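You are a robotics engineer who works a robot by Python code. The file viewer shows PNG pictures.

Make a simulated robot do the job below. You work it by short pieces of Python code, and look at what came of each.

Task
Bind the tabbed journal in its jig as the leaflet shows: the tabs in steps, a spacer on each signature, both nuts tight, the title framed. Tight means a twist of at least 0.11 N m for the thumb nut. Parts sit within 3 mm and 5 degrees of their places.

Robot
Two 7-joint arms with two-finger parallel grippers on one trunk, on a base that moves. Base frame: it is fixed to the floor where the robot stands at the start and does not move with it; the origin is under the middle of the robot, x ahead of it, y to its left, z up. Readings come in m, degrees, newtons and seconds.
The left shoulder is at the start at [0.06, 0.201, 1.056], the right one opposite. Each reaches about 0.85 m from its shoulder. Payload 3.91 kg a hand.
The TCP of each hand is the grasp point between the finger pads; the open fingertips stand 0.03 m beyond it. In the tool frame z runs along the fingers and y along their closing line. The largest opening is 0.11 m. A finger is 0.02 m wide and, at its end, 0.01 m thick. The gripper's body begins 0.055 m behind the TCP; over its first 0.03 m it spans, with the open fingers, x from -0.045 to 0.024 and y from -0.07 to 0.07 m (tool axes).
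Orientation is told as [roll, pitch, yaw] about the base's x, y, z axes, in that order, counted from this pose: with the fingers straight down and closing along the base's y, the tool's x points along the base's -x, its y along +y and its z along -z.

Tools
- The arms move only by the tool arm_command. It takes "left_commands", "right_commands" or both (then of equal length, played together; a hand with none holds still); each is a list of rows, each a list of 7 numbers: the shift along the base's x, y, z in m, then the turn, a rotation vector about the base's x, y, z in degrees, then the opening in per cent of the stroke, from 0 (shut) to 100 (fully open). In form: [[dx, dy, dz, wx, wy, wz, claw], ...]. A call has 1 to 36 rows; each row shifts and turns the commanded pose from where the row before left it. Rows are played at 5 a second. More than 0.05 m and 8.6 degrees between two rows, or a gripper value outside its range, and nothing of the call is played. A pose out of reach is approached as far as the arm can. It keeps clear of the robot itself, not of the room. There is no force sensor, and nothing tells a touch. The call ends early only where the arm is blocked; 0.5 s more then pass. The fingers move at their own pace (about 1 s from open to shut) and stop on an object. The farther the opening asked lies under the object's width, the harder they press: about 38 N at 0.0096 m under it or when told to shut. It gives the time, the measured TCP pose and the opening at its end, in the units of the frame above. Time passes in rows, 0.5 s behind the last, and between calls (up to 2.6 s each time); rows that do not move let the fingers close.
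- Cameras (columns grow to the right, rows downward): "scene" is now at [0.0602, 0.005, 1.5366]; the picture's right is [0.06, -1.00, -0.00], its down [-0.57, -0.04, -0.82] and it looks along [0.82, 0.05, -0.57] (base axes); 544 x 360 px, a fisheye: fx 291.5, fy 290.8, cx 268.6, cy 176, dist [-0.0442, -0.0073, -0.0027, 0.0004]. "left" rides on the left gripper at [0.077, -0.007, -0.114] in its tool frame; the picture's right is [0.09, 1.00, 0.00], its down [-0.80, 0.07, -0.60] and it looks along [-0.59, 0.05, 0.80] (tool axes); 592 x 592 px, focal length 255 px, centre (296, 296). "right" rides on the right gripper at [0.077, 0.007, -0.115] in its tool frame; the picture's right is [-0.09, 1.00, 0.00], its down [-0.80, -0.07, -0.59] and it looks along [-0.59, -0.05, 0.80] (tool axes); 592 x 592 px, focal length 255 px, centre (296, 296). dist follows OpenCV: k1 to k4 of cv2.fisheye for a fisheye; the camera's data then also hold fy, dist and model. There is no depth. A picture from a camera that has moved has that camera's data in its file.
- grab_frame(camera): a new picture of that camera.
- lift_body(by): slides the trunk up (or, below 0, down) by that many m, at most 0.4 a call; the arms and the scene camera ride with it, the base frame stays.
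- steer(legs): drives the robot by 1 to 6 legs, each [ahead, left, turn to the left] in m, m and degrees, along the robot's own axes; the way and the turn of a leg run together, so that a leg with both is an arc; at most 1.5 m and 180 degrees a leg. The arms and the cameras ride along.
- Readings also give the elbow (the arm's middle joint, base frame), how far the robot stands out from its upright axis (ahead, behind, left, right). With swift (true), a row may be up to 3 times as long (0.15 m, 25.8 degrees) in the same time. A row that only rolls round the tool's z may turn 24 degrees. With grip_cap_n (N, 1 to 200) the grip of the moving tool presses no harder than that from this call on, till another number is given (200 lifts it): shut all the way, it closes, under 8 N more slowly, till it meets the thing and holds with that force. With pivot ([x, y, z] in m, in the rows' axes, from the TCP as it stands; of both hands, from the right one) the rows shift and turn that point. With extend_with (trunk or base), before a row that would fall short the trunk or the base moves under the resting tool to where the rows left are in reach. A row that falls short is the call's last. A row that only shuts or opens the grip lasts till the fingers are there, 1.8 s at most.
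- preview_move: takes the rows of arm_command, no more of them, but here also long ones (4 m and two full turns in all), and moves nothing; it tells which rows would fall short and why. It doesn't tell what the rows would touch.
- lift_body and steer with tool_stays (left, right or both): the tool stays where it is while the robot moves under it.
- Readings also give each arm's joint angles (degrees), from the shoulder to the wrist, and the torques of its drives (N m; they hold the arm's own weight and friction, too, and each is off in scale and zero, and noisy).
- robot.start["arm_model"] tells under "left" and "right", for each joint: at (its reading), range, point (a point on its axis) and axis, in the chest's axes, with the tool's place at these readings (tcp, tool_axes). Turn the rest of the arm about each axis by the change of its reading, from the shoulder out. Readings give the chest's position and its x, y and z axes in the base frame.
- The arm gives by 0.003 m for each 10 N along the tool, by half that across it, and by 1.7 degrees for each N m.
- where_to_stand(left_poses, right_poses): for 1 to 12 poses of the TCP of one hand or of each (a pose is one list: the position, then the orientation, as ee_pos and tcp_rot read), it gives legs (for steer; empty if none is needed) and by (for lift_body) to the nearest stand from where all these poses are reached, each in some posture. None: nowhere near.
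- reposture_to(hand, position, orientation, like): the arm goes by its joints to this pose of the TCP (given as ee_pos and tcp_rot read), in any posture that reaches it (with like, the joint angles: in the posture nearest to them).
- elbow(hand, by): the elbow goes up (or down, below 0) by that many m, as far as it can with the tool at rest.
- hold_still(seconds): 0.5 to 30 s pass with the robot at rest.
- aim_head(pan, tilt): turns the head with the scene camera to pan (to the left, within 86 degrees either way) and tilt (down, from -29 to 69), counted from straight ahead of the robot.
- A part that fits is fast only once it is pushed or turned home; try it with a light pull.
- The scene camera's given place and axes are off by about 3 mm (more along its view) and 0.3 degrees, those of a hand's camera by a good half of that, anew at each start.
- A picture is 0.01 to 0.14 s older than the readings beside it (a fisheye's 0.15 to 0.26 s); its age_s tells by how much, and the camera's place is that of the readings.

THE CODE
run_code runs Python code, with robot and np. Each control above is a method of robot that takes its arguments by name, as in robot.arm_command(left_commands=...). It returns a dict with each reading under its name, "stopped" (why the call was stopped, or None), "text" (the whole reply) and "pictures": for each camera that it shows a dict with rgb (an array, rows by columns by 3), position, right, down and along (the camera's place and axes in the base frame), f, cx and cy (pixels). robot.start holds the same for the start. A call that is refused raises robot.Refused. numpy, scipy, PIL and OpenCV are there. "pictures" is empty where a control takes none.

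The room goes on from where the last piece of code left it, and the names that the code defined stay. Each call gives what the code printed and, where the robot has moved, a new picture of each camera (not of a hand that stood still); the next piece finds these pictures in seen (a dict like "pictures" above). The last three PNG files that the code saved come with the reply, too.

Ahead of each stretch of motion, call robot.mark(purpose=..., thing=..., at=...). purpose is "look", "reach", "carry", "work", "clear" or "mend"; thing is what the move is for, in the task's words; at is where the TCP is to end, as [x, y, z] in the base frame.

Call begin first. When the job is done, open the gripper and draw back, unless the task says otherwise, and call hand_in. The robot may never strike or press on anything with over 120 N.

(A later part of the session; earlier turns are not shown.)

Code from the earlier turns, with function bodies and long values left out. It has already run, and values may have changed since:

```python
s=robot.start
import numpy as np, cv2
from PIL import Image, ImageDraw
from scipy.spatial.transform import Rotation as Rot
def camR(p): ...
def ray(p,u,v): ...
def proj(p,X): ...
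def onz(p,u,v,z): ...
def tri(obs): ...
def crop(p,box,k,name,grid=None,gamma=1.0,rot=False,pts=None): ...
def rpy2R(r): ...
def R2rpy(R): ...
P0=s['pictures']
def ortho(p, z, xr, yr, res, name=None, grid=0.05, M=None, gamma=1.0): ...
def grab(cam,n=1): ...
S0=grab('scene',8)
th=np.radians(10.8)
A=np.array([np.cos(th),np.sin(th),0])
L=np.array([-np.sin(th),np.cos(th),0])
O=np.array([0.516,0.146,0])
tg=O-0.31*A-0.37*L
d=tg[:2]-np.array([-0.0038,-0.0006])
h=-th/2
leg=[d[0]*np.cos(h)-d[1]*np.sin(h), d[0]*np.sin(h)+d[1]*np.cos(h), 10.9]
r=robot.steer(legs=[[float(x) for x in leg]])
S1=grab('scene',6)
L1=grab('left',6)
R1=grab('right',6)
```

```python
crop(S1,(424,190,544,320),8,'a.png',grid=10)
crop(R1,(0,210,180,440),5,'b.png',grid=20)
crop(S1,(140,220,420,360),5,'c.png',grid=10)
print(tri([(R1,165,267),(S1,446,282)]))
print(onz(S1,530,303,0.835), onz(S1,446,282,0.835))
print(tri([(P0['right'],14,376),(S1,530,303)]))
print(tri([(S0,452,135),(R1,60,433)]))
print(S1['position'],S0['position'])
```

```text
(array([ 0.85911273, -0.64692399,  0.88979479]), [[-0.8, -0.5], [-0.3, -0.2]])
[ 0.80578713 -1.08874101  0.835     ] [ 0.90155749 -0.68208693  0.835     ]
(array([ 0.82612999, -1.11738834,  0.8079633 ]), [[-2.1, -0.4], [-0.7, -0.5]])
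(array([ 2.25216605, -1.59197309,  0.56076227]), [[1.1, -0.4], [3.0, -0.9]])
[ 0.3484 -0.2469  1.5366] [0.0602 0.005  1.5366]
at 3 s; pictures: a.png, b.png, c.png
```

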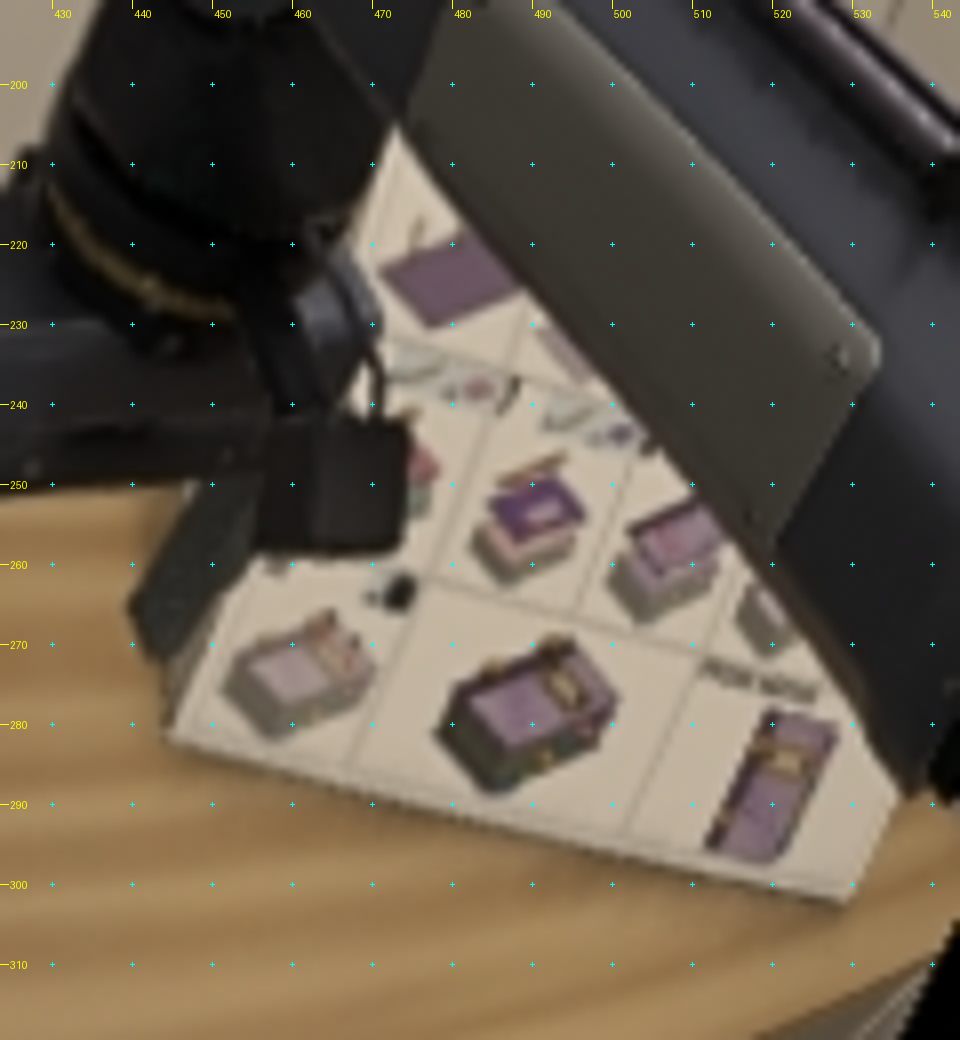

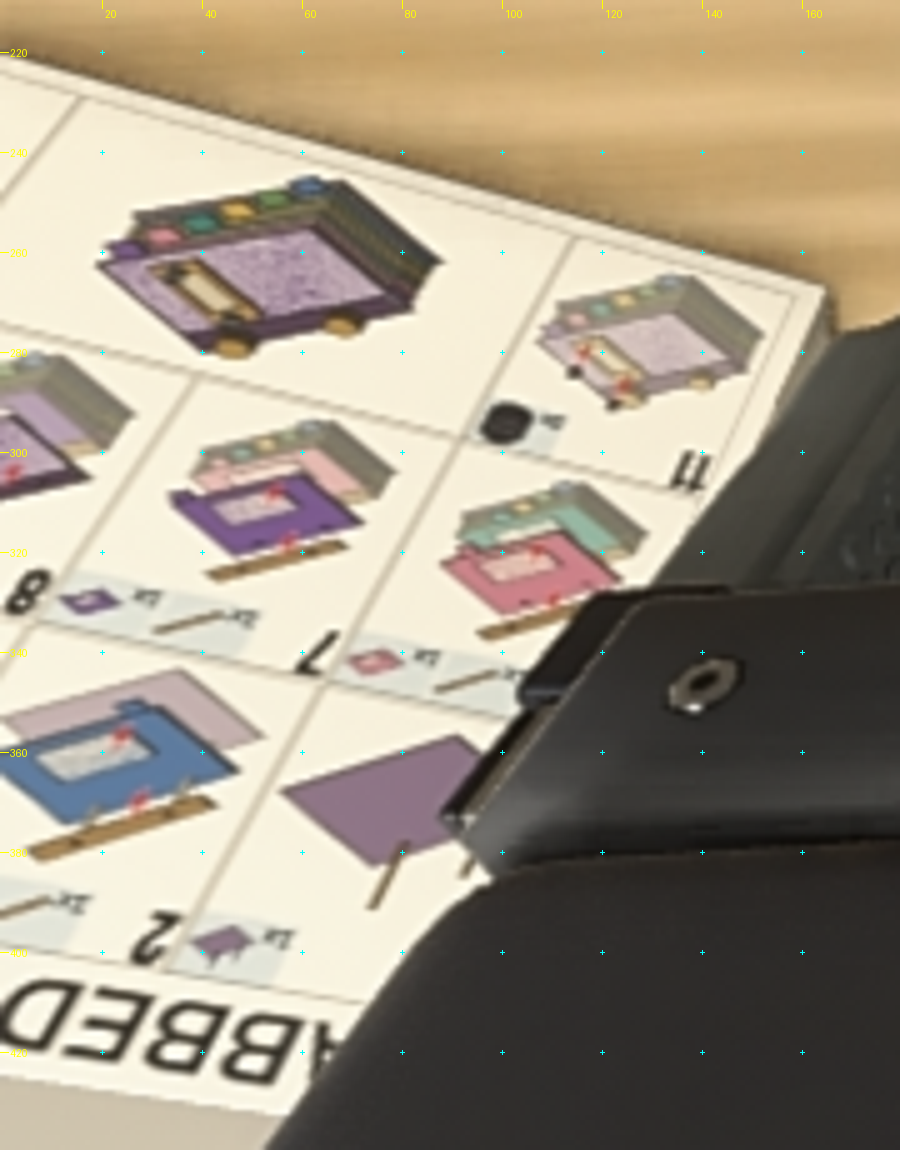

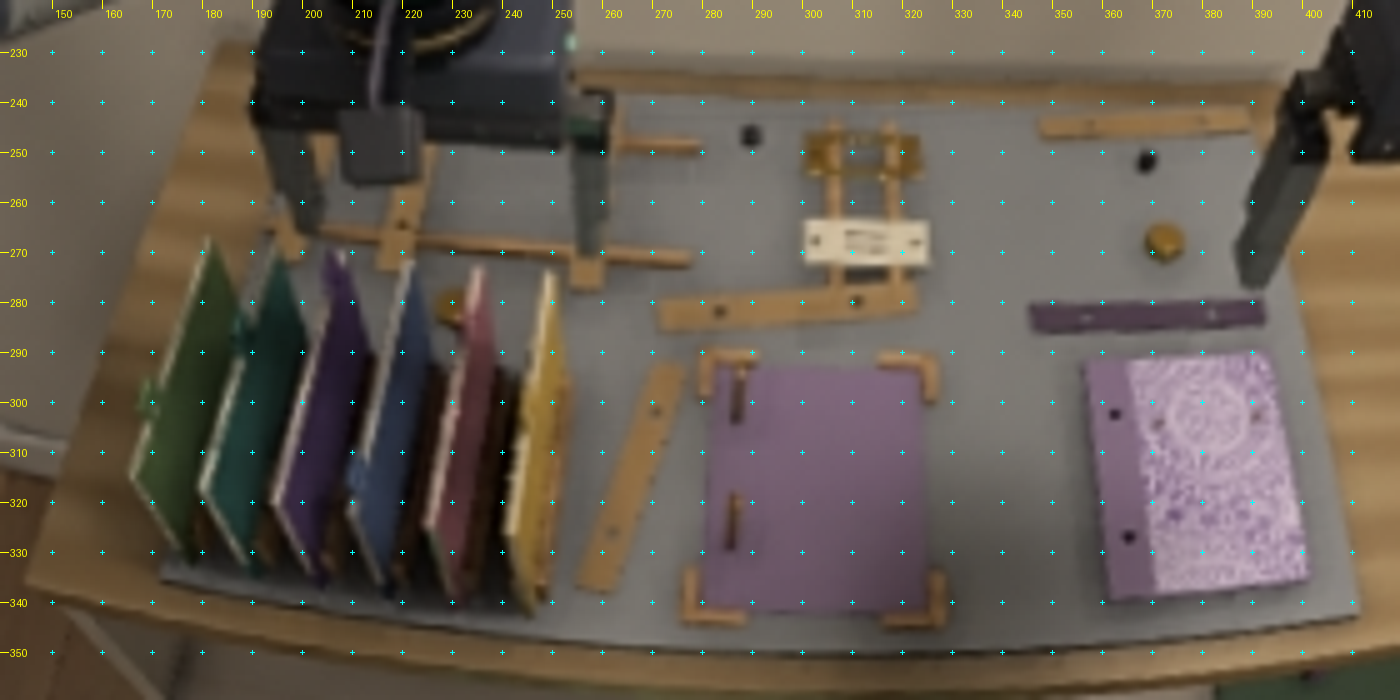

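```python
open('/workdir/m.py','w').write('''
from scipy.spatial.transform import Slerp
from scipy.ndimage import gaussian_filter1d
ST={}
def upd(r):
    ST.update({k:v for k,v in r.items() if k not in('pictures','text')}); return r
def pose(h):
    return np.array(ST[h+'_ee_pos'],float), rpy2R(ST[h+'_tcp_rot'])
def rv(v): return Rot.from_rotvec(np.radians(v)).as_matrix()
def ang(Ra,Rb): return np.degrees(np.linalg.norm(Rot.from_matrix(Rb@Ra.T).as_rotvec()))
def path(p0,R0_,g0,wps,v=0.04,w=7.5,blend=0.6,ease=True):
    """wps: list of (p,R,g[,v]) ; returns list of (p,R,g) per row, corners rounded"""
    P=[np.array(p0,float)];Q=[R0_];G=[g0];T=[0.]
    for wp in wps:
        p,R,g=wp[:3]; vv=wp[3] if len(wp)>3 else v
        p=P[-1] if p is None else np.array(p,float); R=Q[-1] if R is None else R; g=G[-1] if g is None else g
        T.append(T[-1]+max(np.linalg.norm(p-P[-1])/vv,ang(Q[-1],R)/w,0.3)); P.append(p);Q.append(R);G.append(g)
    T=np.array(T); P=np.array(P); K=20
    pad=int(2.2*blend*K)+1 if ease else 0
    t=np.clip(np.arange(-pad,int(np.ceil(T[-1]*K))+pad+1)/K,0,T[-1])
    pp=np.stack([np.interp(t,T,P[:,i]) for i in range(3)],1)
    q=Slerp(T,Rot.from_matrix(np.array(Q)))(t).as_quat()
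    for i in range(1,len(q)):
        if q[i]@q[i-1]<0: q[i]*=-1
    gg=np.interp(t,T,G)
    if blend>0:
        pp=gaussian_filter1d(pp,blend*K,axis=0,mode='nearest',truncate=2.2); q=gaussian_filter1d(q,blend*K,axis=0,mode='nearest',truncate=2.2)
    a=pad//2; b=len(t)-1-pad//2
    n=max(1,int(np.ceil((b-a)/K)))
    out=[]
    for i in range(1,n+1):
        j=int(round(a+(b-a)*i/n))
        out.append((pp[j],Rot.from_quat(q[j]).as_matrix(),gg[j]))
    out[-1]=(P[-1],Q[-1],G[-1])
    return out
def torows(p0,R0_,seq):
    rows=[];p,R=p0,R0_
    for pp,RR,g in seq:
        rows.append([float(x) for x in (*(pp-p),*np.degrees(Rot.from_matrix(RR@R.T).as_rotvec()),min(100,max(0,g)))]); p,R=pp,RR
    return rows
GR={'left':100.,'right':100.}
CMD={}
def start(h):
    return pose(h)
def plan(h,wps,**k):
    p,R=start(h); return torows(p,R,path(p,R,GR[h],wps,**k))
def short(r,hs=('left','right')):
    for h in hs: print(h,r[h+'_ee_pos'],r[h+'_tcp_rot'],r[h+'_opening'],r[h+'_joint angles'])
    print('stopped',r['stopped'],'clock',r['clock'],'chest',r['chest position'])
def play(left=None,right=None,quiet=False,**k):
    n=max(len(left or []),len(right or []))
    for h,rows in(('left',left),('right',right)):
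        if rows:
            while len(rows)<n: rows.append([0,0,0,0,0,0,rows[-1][6]])
    for i in range(0,n,36):
        a={}
        if left: a['left_commands']=left[i:i+36]
        if right: a['right_commands']=right[i:i+36]
        r=upd(robot.arm_command(**a,**k))
        if left: GR['left']=a['left_commands'][-1][6]
        if right: GR['right']=a['right_commands'][-1][6]
        if r['stopped']: print('STOP',r['text']); break
    if not quiet: short(r,[h for h,x in(('left',left),('right',right)) if x])
    return r
def go(h,wps,cap=None,**k):
    kw={} if cap is None else {'grip_cap_n':cap}
    return play(**{h:plan(h,wps,**k)},**kw)
def prev(h,wps,**k):
    rows=plan(h,wps,**k); print(len(rows),'rows'); r=robot.preview_move(**{h+'_commands':rows[:36]}); print(r['text']); return r
def mark(p,t,at): robot.mark(purpose=p,thing=t,at=[round(float(x),4) for x in at])
def toolR(z,y):
    z=np.array(z,float); z/=np.linalg.norm(z); y=np.array(y,float); y-=z*(y@z); y/=np.linalg.norm(y)
    return np.stack([np.cross(y,z),y,z],1)
''')
exec(open('/workdir/m.py').read())
upd(r)
CAM={}
for h,p in (('left',L1),('right',R1)):
    tp,tR=pose(h); CAM[h]=(tR.T@(p['position']-tp), tR.T@camR(p))
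    print(h,CAM[h])
def vcam(h,p,R):
    M=R@CAM[h][1]
    return dict(position=p+R@CAM[h][0],right=M[:,0],down=M[:,1],along=M[:,2],f=254.7,cx=296.,cy=296.)
C=np.array([0.927,-0.90,0.965]); n=np.array([-0.85,0.19,0.49])
corn=np.array([[0.90,-0.68,0.835],[0.81,-1.09,0.835],[1.042,-0.712,1.093],[0.952,-1.122,1.093]])
cam=C+0.36*n+[0,0.06,0.03]
Rl=toolR(C-cam+[0,0,-0.005],[0.3,0.95,0])
pl=cam-Rl@CAM['right'][0]
print(pl,R2rpy(Rl),proj(vcam('right',pl,Rl),corn))
prev('right',[(pl,Rl,100)])
```

```text
left (array([ 0.0761925 , -0.00810879, -0.1159    ]), array([[ 8.70170709e-02, -8.01448175e-01, -5.91728868e-01],
       [ 9.96172113e-01,  6.98535040e-02,  5.19160516e-02],
       [-2.00000000e-04, -5.94000000e-01,  8.04400000e-01]]))
right (array([ 0.07841707,  0.00606413, -0.1128    ]), array([[-0.08595114, -0.80009131, -0.59360844],
       [ 0.99627727, -0.06805367, -0.05250005],
       [ 0.0017    , -0.596     ,  0.803     ]]))
[ 0.7468261  -0.82678255  1.17710335] [ -4.4157409  -57.39249274 -17.52556837] [[ 542.68229224 -175.0195865 ]
 [  90.60251392  -25.05823983]
 [ 456.7315318   216.37610041]
 [ 186.86543865  235.53368414]]
12 rows
every row is in reach
at 3 s; pictures: scene
```

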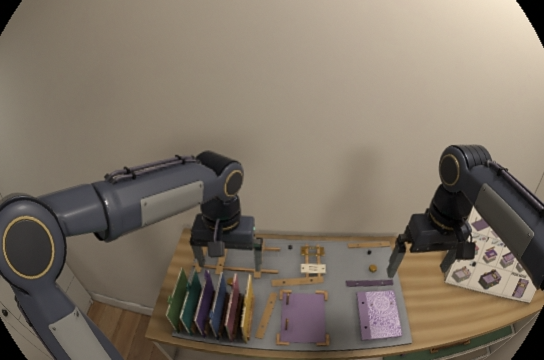

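```python
rr=robot.grab_frame(camera='right'); print(rr['text']); print([k for k in rr])
for h in('left','right'):
    p=P0[h]; tp=np.array(s[h+'_ee_pos']); tR=rpy2R(s[h+'_tcp_rot']); CAM[h]=(tR.T@(p['position']-tp), tR.T@camR(p)); print(h,CAM[h])
Rl=toolR(C-cam+[0,0,-0.125],[0.24,0.97,0])
pl=cam-Rl@CAM['right'][0]
print(pl,R2rpy(Rl),proj(vcam('right',pl,Rl),corn))
```

```text
taken
['stopped', 'text', 'taken', 'pictures']
left (array([ 0.07620042, -0.0068    , -0.11476718]), array([[ 8.84010871e-02, -8.00963624e-01, -5.92204264e-01],
       [ 9.96100000e-01,  7.08000000e-02,  5.31000000e-02],
       [-5.45711906e-04, -5.94498850e-01,  8.04067634e-01]]))
right (array([ 0.07740563,  0.0078    , -0.11143527]), array([[-8.93012603e-02, -8.01138299e-01, -5.91797074e-01],
       [ 9.96000000e-01, -7.22000000e-02, -5.25000000e-02],
       [-6.44140958e-04, -5.94202656e-01,  8.04334105e-01]]))
[ 0.74467987 -0.82270776  1.14770241] [ -6.26096995 -44.69426676 -13.89717632] [[477.71832525  17.66785799]
 [131.65637141  77.84550306]
 [440.82350032 282.39104742]
 [181.28150357 287.13644526]]
at 3 s; pictures: none, as the robot has not moved
```

```python
LOG=[]
_upd=upd
def upd(r):
    LOG.append(({k:v for k,v in r.items() if k not in('pictures','text')},{c:{k:v for k,v in p.items() if k!='rgb'} for c,p in r.get('pictures',{}).items()}))
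    return _upd(r)
mark('look','leaflet',pl)
r=go('right',[(pl,Rl,100)])
print(r['pictures'].keys())
r=upd(robot.aim_head(pan=-4,tilt=58)); short(r)
R2=grab('right',8)
crop(R2,(110,0,500,310),3.5,'a.png',rot=True)
```

```text
right [0.7448, -0.826, 1.1464] [-6.7, -44.6, -13.3] 0.1102 [22.7, -3.7, -35.0, 91.8, 14.3, 34.4, -45.4]
stopped None clock 5.3 chest [0.2929, -0.2651, 1.0563]
dict_keys([])
left [0.6924, -0.0692, 1.0713] [0.1, 0.1, 12.1] 0.1099 [-22.1, 21.7, 1.9, 94.7, -19.8, 73.2, 31.3]
right [0.7452, -0.8261, 1.1467] [-6.6, -44.5, -13.3] 0.1102 [22.7, -3.7, -35.0, 91.7, 14.2, 34.5, -45.3]
stopped None clock 6.5 chest [0.2929, -0.2651, 1.0563]
at 7 s; pictures: scene, right, a.png
```

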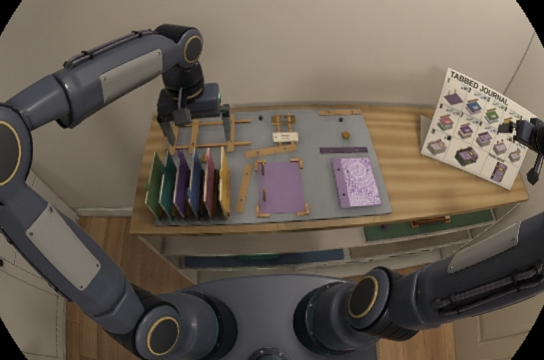

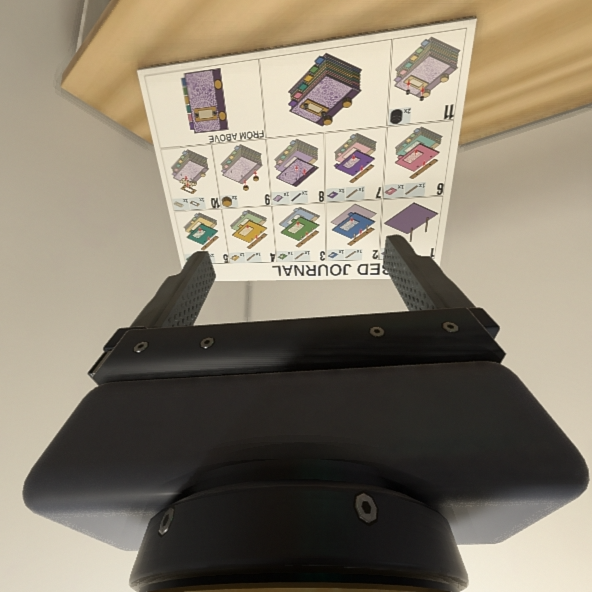

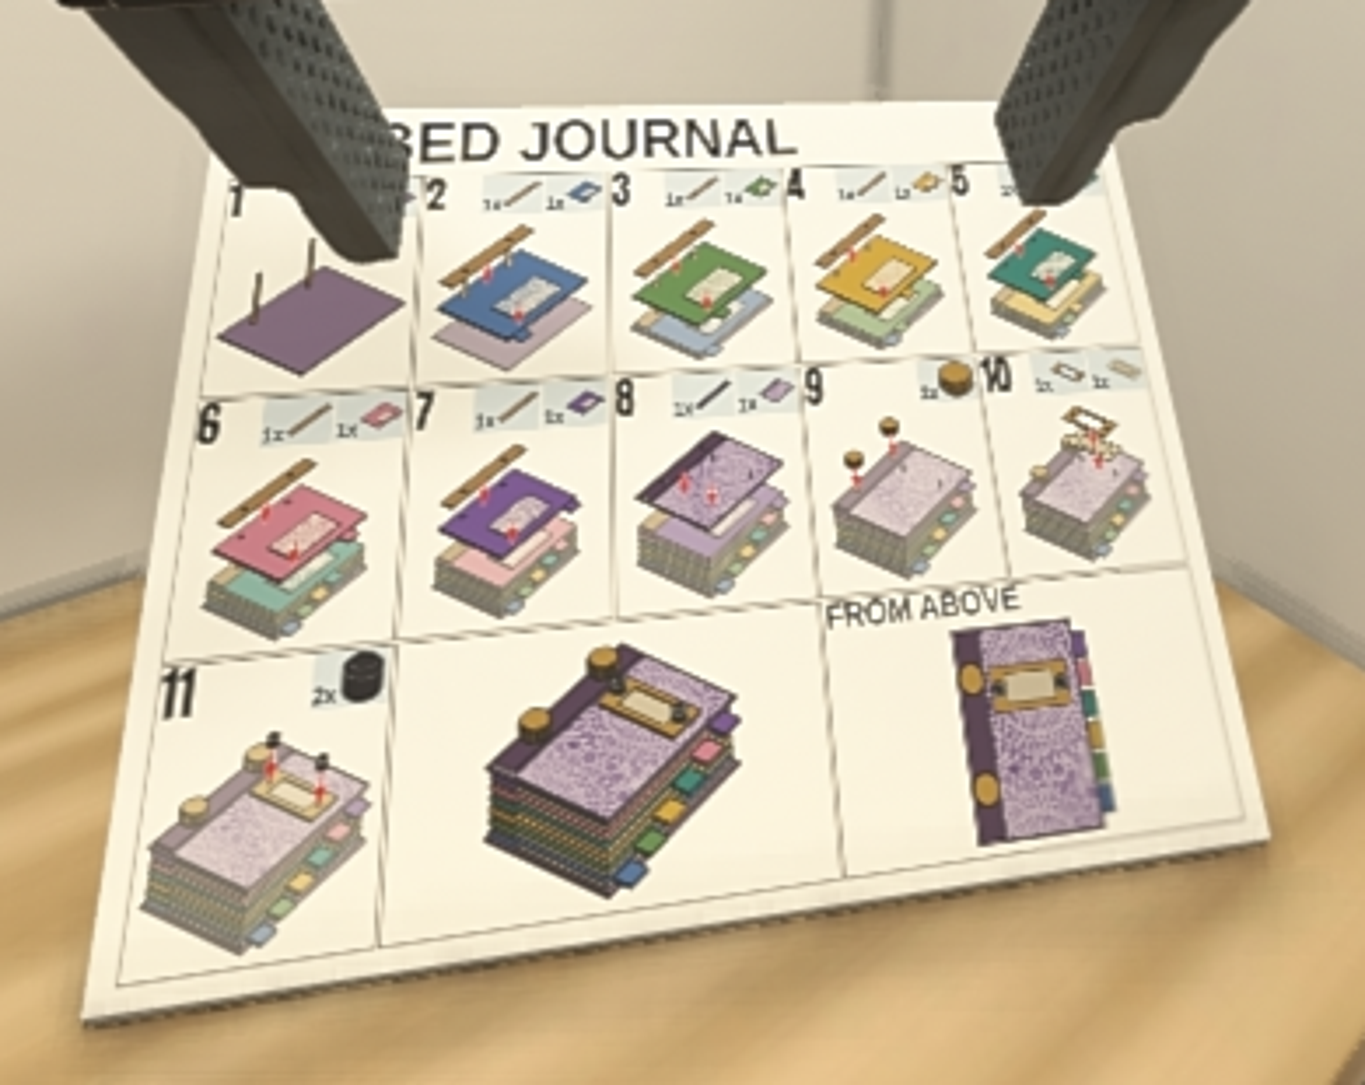

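```python
src=np.float32([[476,18],[138,70],[440.5,279],[186,281]])
dst=np.float32([[0,1188],[1680,1188],[0,0],[1680,0]])
H=cv2.getPerspectiveTransform(src,dst)
W=cv2.warpPerspective(R2['rgb'],H,(1680,1188),flags=cv2.INTER_LANCZOS4)
Image.fromarray(W).save('a.png')
S2=grab('scene',8)
crop(S2,(130,100,400,240),5,'b.png',grid=10)
```

```text
at 7 s; pictures: a.png, b.png
```

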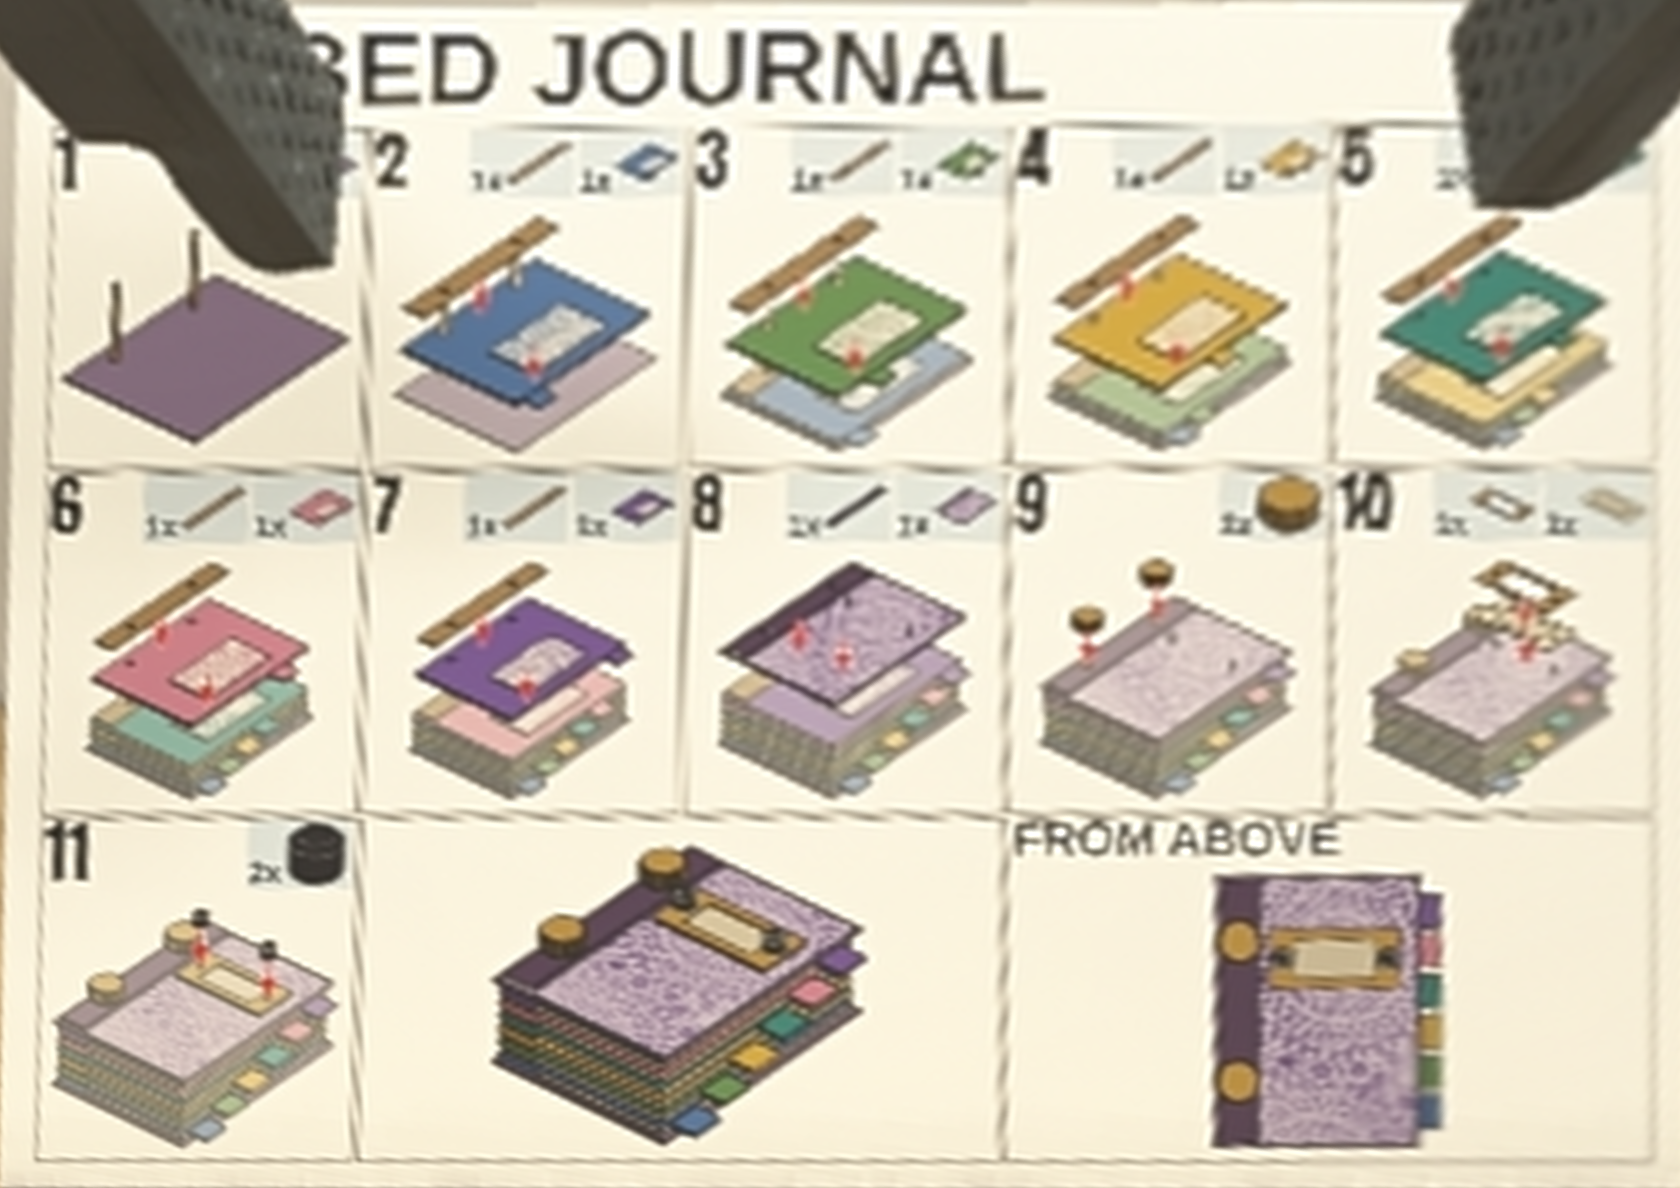

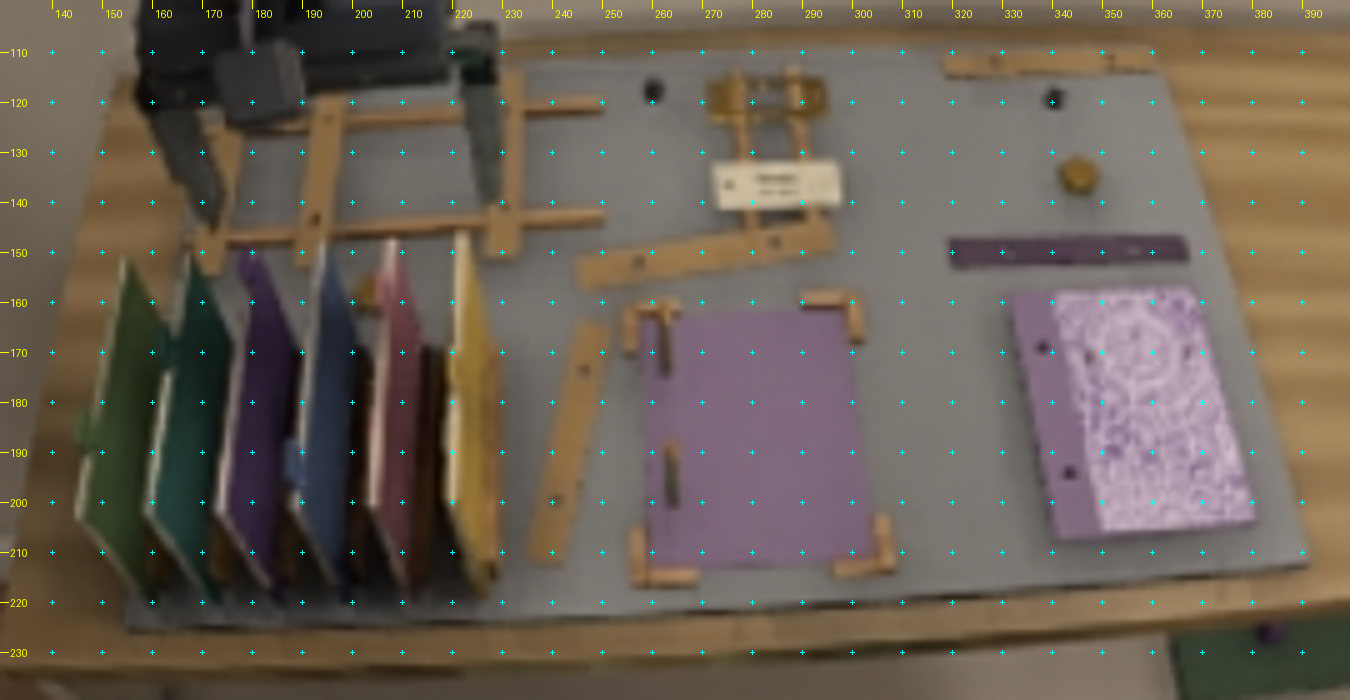

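```python
L2=grab('left',8)
for p in (L1,L2,R1,R2,S1,S2): print(p['position'],p['right'],p['along'])
print(np.abs(L1['rgb'].astype(int)-L2['rgb']).mean())
for h,p in (('left',L2),('right',R2)):
    tp,tR=pose(h); print(h,tR.T@(p['position']-tp),'\n',np.round(tR.T@camR(p),4))
crop(R1,(360,120,592,340),6,'a.png',grid=10)
crop(R1,(220,135,420,335),6,'b.png',grid=10)
crop(L2,(60,50,270,260),6,'c.png',grid=10)
```

```text
[ 0.6167 -0.092   1.1859] [-2.939e-01  9.558e-01  2.000e-04] [ 0.5677  0.1748 -0.8044]
[ 0.6178 -0.0923  1.1869] [-0.2938  0.9558  0.0014] [ 0.5648  0.1748 -0.8065]
[ 0.6203 -0.4534  1.2603] [-0.1196  0.9928 -0.0017] [ 0.5918  0.07   -0.803 ]
[ 0.6197 -0.7754  1.1712] [ 0.3673  0.9299 -0.0201] [ 0.9187 -0.366  -0.1485]
[ 0.3484 -0.2469  1.5366] [ 2.683e-01 -9.633e-01  3.000e-04] [ 0.7919  0.2203 -0.5695]
[ 0.3326 -0.2625  1.5043] [ 1.386e-01 -9.903e-01 -7.000e-04] [ 0.5254  0.0742 -0.8476]
7.274401935719503
left [ 0.07798646 -0.00674771 -0.11547602] 
 [[ 8.690e-02 -8.024e-01 -5.903e-01]
 [ 9.962e-01  7.030e-02  5.110e-02]
 [ 5.000e-04 -5.925e-01  8.056e-01]]
right [ 0.07825883  0.007546   -0.11286985] 
 [[-8.830e-02 -7.999e-01 -5.937e-01]
 [ 9.961e-01 -7.060e-02 -5.290e-02]
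 [ 4.000e-04 -5.960e-01  8.030e-01]]
at 7 s; pictures: a.png, b.png, c.png
```

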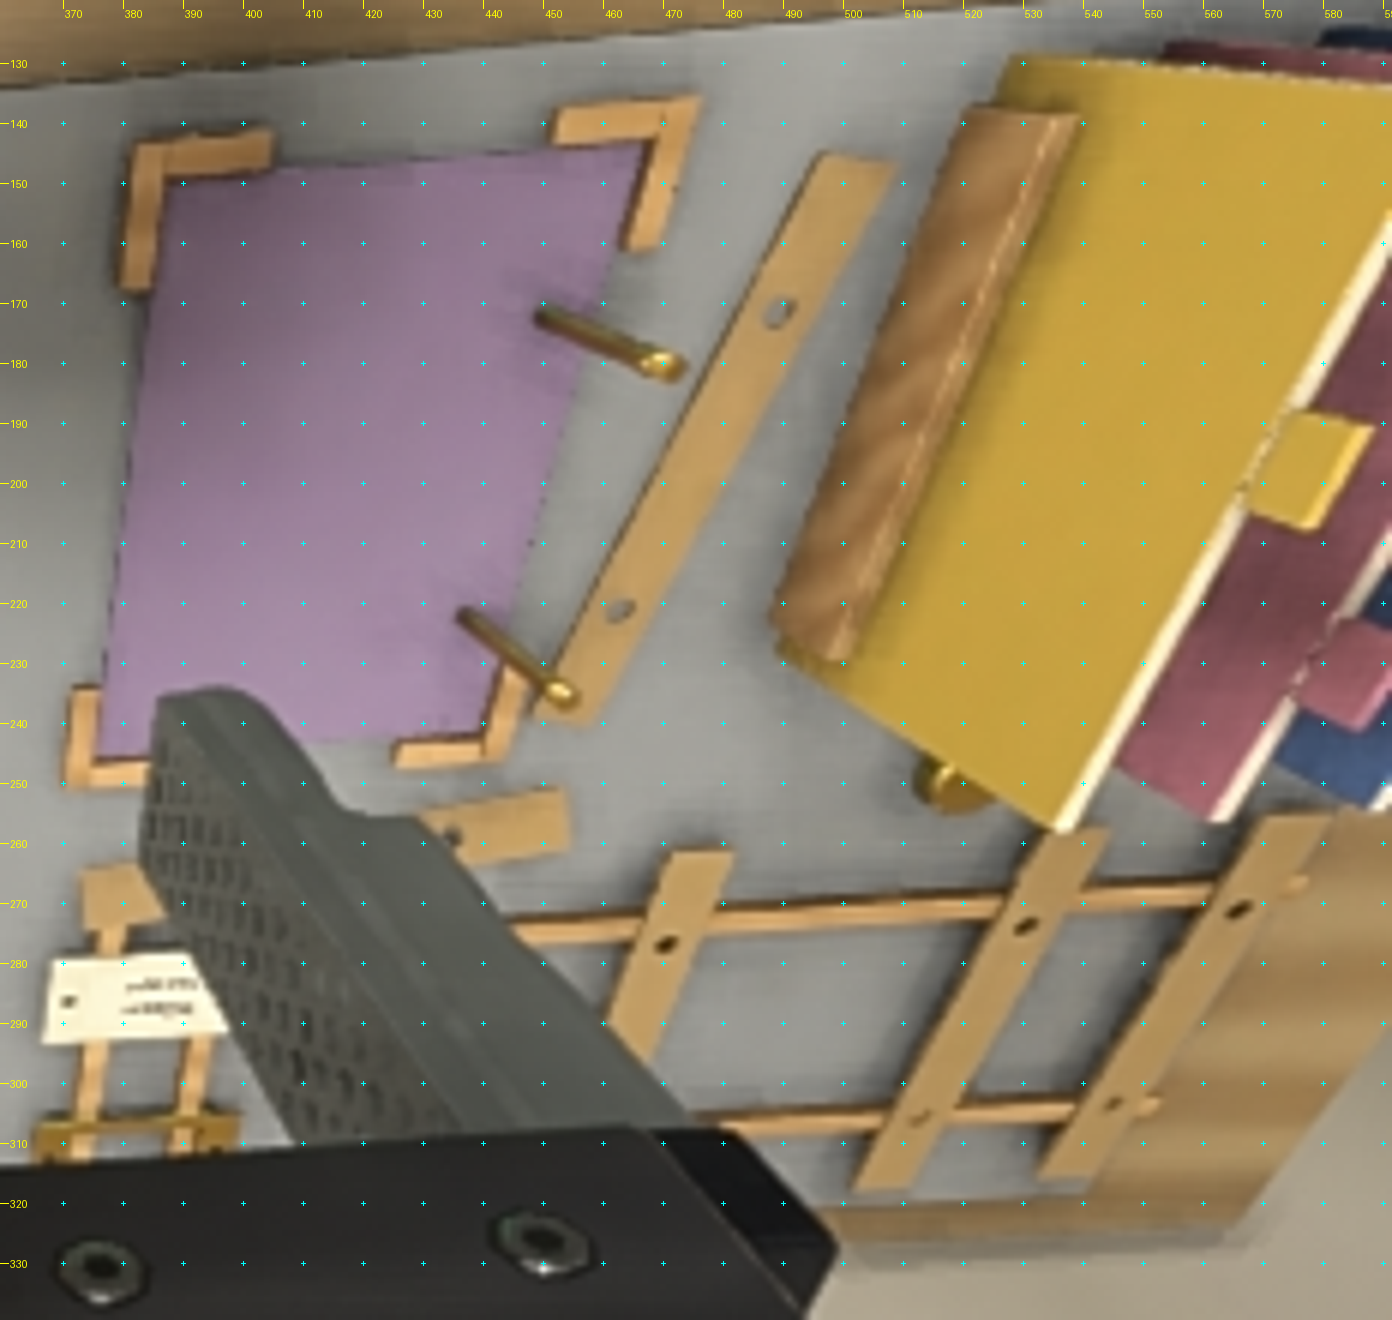

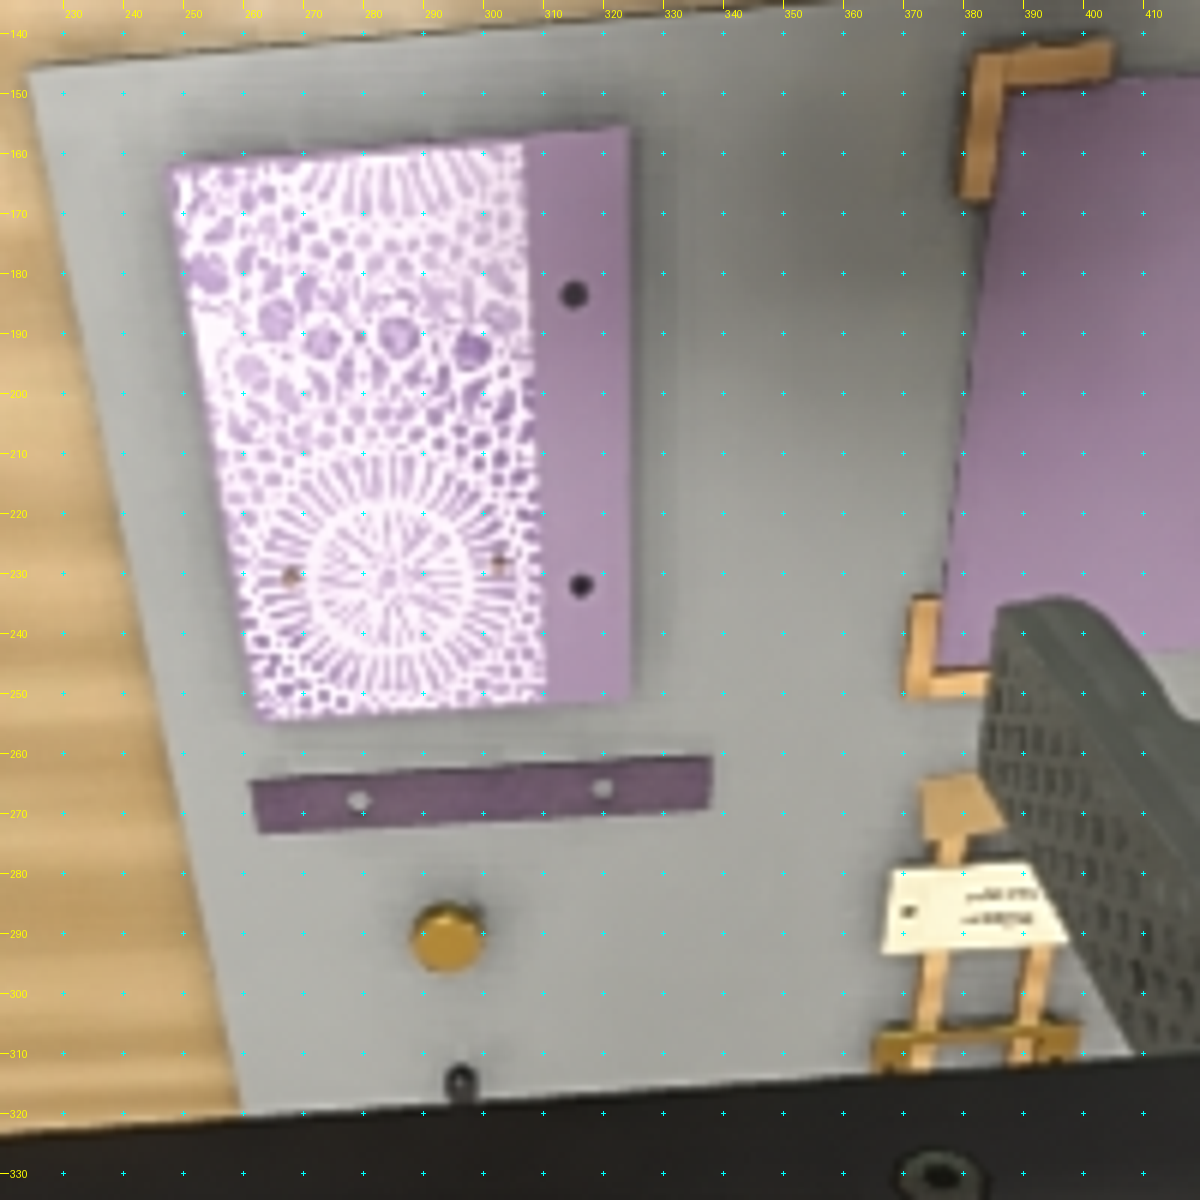

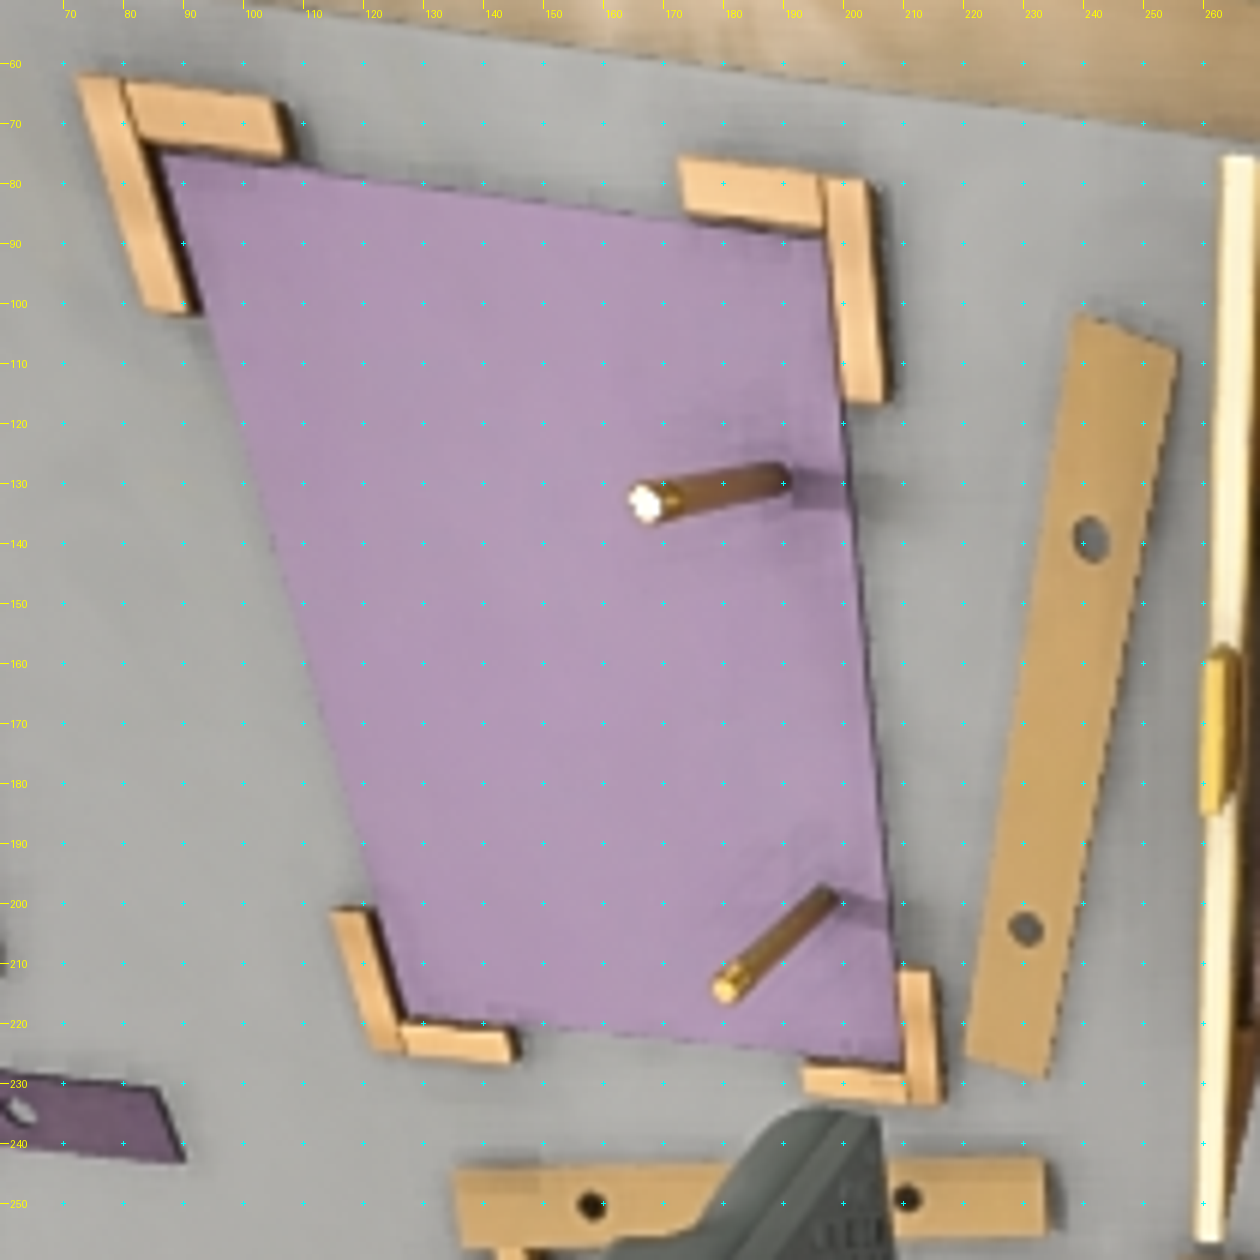

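```python
obs={
'postF_top':[(L2,167.0,133.2),(R1,470.5,180.5)],
'postF_base':[(L2,189,129),(R1,450,172)],
'postB_top':[(L2,180.5,214.2),(R1,453.5,235.3)],
'postB_base':[(L2,197,199),(R1,436.8,222)],
'spA_h1':[(L2,241.3,139.3),(R1,489,171.7)],
'spA_h2':[(L2,230.5,204.3),(R1,462.8,221)],
'spA_c1':[(L2,238.5,101.3),(R1,496.3,144.7)],
'spA_c2':[(L2,255.7,107.3),(R1,508.7,146.5)],
'spA_c3':[(L2,234,229.3),(R1,458,240.7)],
'jigFR':[(L2,72.3,61.8),(R1,381.8,143.8)],
'jigFL':[(L2,203.6,79.5),(R1,476.2,135.4)],
'jigBR':[(L2,121.5,225),(R1,370,250.7)],
'jigBL':[(L2,216.3,233.5),(R1,443.3,246.3)],
'cov_hB':[(L1,28,182.5),(R1,316.3,232)],
'cov_BL':[(L1,53,213),(R1,324.5,251)],
'strip_hL':[(L1,62.7,234.7),(R1,320,265.8)],
'strip_hR':[(L1,4.7,228.3),(R1,279.3,267.8)],
'yel_B':[(L1,260,256.5),(R1,536.5,258)],
'pink_B':[(L1,292.5,259.8),(R1,562.5,256.3)],
'spD_h':[(L1,260.7,279.3),(R1,470.5,276.8)],
'spE_h':[(L1,330,286.2),(R1,530.3,273.7)],
'spF_h':[(L1,369,289.3),(R1,566,271)],
'card_hR':[(L1,140,273),(R1,371,286.3)],
'spB_h':[(L1,210,249.5),(R1,435,259)],
'nutR':[(L1,36,264),(R1,294,291.3)],
'capR':[(L1,57.5,297.7),(R1,296.2,316)],
}
X={}
for k,o in obs.items():
    X[k],e=tri(o); print(k,np.round(X[k],4),e)
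for a,b in(('postF_top','postB_top'),('postF_base','postB_base'),('jigFR','jigBR'),('jigFL','jigBL'),('jigFR','jigFL'),('jigBR','jigBL'),('spA_h1','spA_h2'),('strip_hR','strip_hL')):
    d=X[b]-X[a]; print(a,b,np.round(np.linalg.norm(d),4),np.round(np.degrees(np.arctan2(d[1],d[0])),2))
```

```text
postF_top [ 0.6726 -0.2084  0.8878] [[0.0, -1.0], [-0.2, 0.7]]
postF_base [ 0.6725 -0.207   0.8277] [[0.0, -0.2], [-0.0, 0.1]]
postB_top [ 0.7511 -0.1926  0.8878] [[0.1, -1.4], [-0.2, 1.1]]
postB_base [ 0.7511 -0.1919  0.8281] [[0.1, -0.5], [-0.1, 0.4]]
spA_h1 [ 0.6649 -0.1464  0.8265] [[0.0, -0.1], [-0.0, 0.1]]
spA_h2 [ 0.7446 -0.1474  0.8273] [[0.1, -0.8], [-0.1, 0.6]]
spA_c1 [ 0.6296 -0.1559  0.8258] [[0.0, -0.2], [-0.1, 0.1]]
spA_c2 [ 0.6294 -0.1363  0.8256] [[0.0, -0.0], [-0.0, 0.0]]
spA_c3 [ 0.78   -0.1372  0.8267] [[0.0, -0.3], [-0.0, 0.2]]
jigFR [ 0.648  -0.325   0.8304] [[0.0, 0.2], [0.1, -0.2]]
jigFL [ 0.6221 -0.1939  0.8298] [[0.0, -0.1], [-0.0, 0.1]]
jigBR [ 0.8179 -0.2919  0.831 ] [[0.1, -1.0], [-0.0, 0.8]]
jigBL [ 0.7926 -0.1607  0.8297] [[0.1, -0.4], [-0.0, 0.3]]
cov_hB [ 0.7907 -0.3978  0.8364] [[-0.0, -0.4], [0.0, 0.3]]
cov_BL [ 0.8251 -0.3768  0.8365] [[-0.0, -0.5], [0.0, 0.3]]
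strip_hL [ 0.8619 -0.378   0.8279] [[0.0, -0.6], [0.0, 0.5]]
strip_hR [ 0.8755 -0.4562  0.8283] [[-0.0, -0.6], [0.0, 0.4]]
yel_B [ 0.7525 -0.0913  0.9351] [[0.1, -1.0], [-0.1, 0.8]]
pink_B [ 0.7458 -0.0561  0.9349] [[0.2, -1.2], [-0.1, 0.9]]
spD_h [ 0.8468 -0.0811  0.8357] [[0.1, -0.8], [0.0, 0.7]]
spE_h [0.8267 0.032  0.8347] [[0.1, -0.9], [-0.0, 0.8]]
spF_h [0.813  0.0967 0.8348] [[0.2, -1.1], [-0.0, 0.9]]
card_hR [ 0.8925 -0.2684  0.8351] [[0.1, -0.7], [0.0, 0.6]]
spB_h [ 0.8189 -0.1659  0.8328] [[0.1, -0.8], [-0.0, 0.7]]
nutR [ 0.9222 -0.4218  0.8364] [[0.0, -0.5], [0.0, 0.3]]
capR [ 0.9906 -0.409   0.8326] [[0.0, -0.1], [0.0, 0.1]]
postF_top postB_top 0.0801 11.41
postF_base postB_base 0.08 10.87
jigFR jigBR 0.1731 11.0
jigFL jigBL 0.1738 11.03
jigFR jigFL 0.1336 101.2
jigBR jigBL 0.1337 100.92
spA_h1 spA_h2 0.0797 -0.67
strip_hR strip_hL 0.0794 99.91
at 7 s; pictures: none, as the robot has not moved
```

```python
TH=11.0
RW=rv([0,0,TH]); OW=np.array([0.7118,-0.1998,0.])
MW=np.eye(4); MW[:3,:3]=RW; MW[:3,3]=OW
def w2b(p): return np.asarray(p,float)@RW.T+OW
def b2w(p): return (np.asarray(p,float)-OW)@RW
for k in X: print(k,np.round(b2w(X[k]),4))
ortho(L2,0.827,(-0.13,0.30),(-0.22,0.36),0.0004,'a.png',grid=0.02,M=MW)
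ortho(R1,0.827,(-0.13,0.30),(-0.36,0.22),0.0004,'b.png',grid=0.02,M=MW)
ortho(S2,0.83,(-0.15,0.30),(-0.38,0.36),0.0005,'c.png',grid=0.05,M=MW)
```

```text
postF_top [-0.0401 -0.001   0.8878]
postF_base [-4.000e-02  4.000e-04  8.277e-01]
postB_top [ 4.000e-02 -4.000e-04  8.878e-01]
postB_base [4.000e-02 2.000e-04 8.281e-01]
spA_h1 [-0.0359  0.0613  0.8265]
spA_h2 [0.0422 0.0452 0.8273]
spA_c1 [-0.0723  0.0588  0.8258]
spA_c2 [-0.0688  0.0781  0.8256]
spA_c3 [0.0789 0.0485 0.8267]
jigFR [-0.0865 -0.1107  0.8304]
jigFL [-0.087   0.0229  0.8298]
jigBR [ 0.0866 -0.1107  0.831 ]
jigBL [0.0868 0.023  0.8297]
cov_hB [ 0.0397 -0.2095  0.8364]
cov_BL [ 0.0775 -0.1954  0.8365]
strip_hL [ 0.1133 -0.2035  0.8279]
strip_hR [ 0.1118 -0.2829  0.8283]
yel_B [0.0607 0.0988 0.9351]
pink_B [0.0608 0.1346 0.9349]
spD_h [0.1551 0.0908 0.8357]
spE_h [0.157  0.2056 0.8347]
spF_h [0.1559 0.2718 0.8348]
card_hR [ 0.1643 -0.1018  0.8351]
spB_h [0.1116 0.0128 0.8328]
nutR [ 0.1642 -0.2581  0.8364]
capR [ 0.2338 -0.2586  0.8326]
at 7 s; pictures: a.png, b.png, c.png
```

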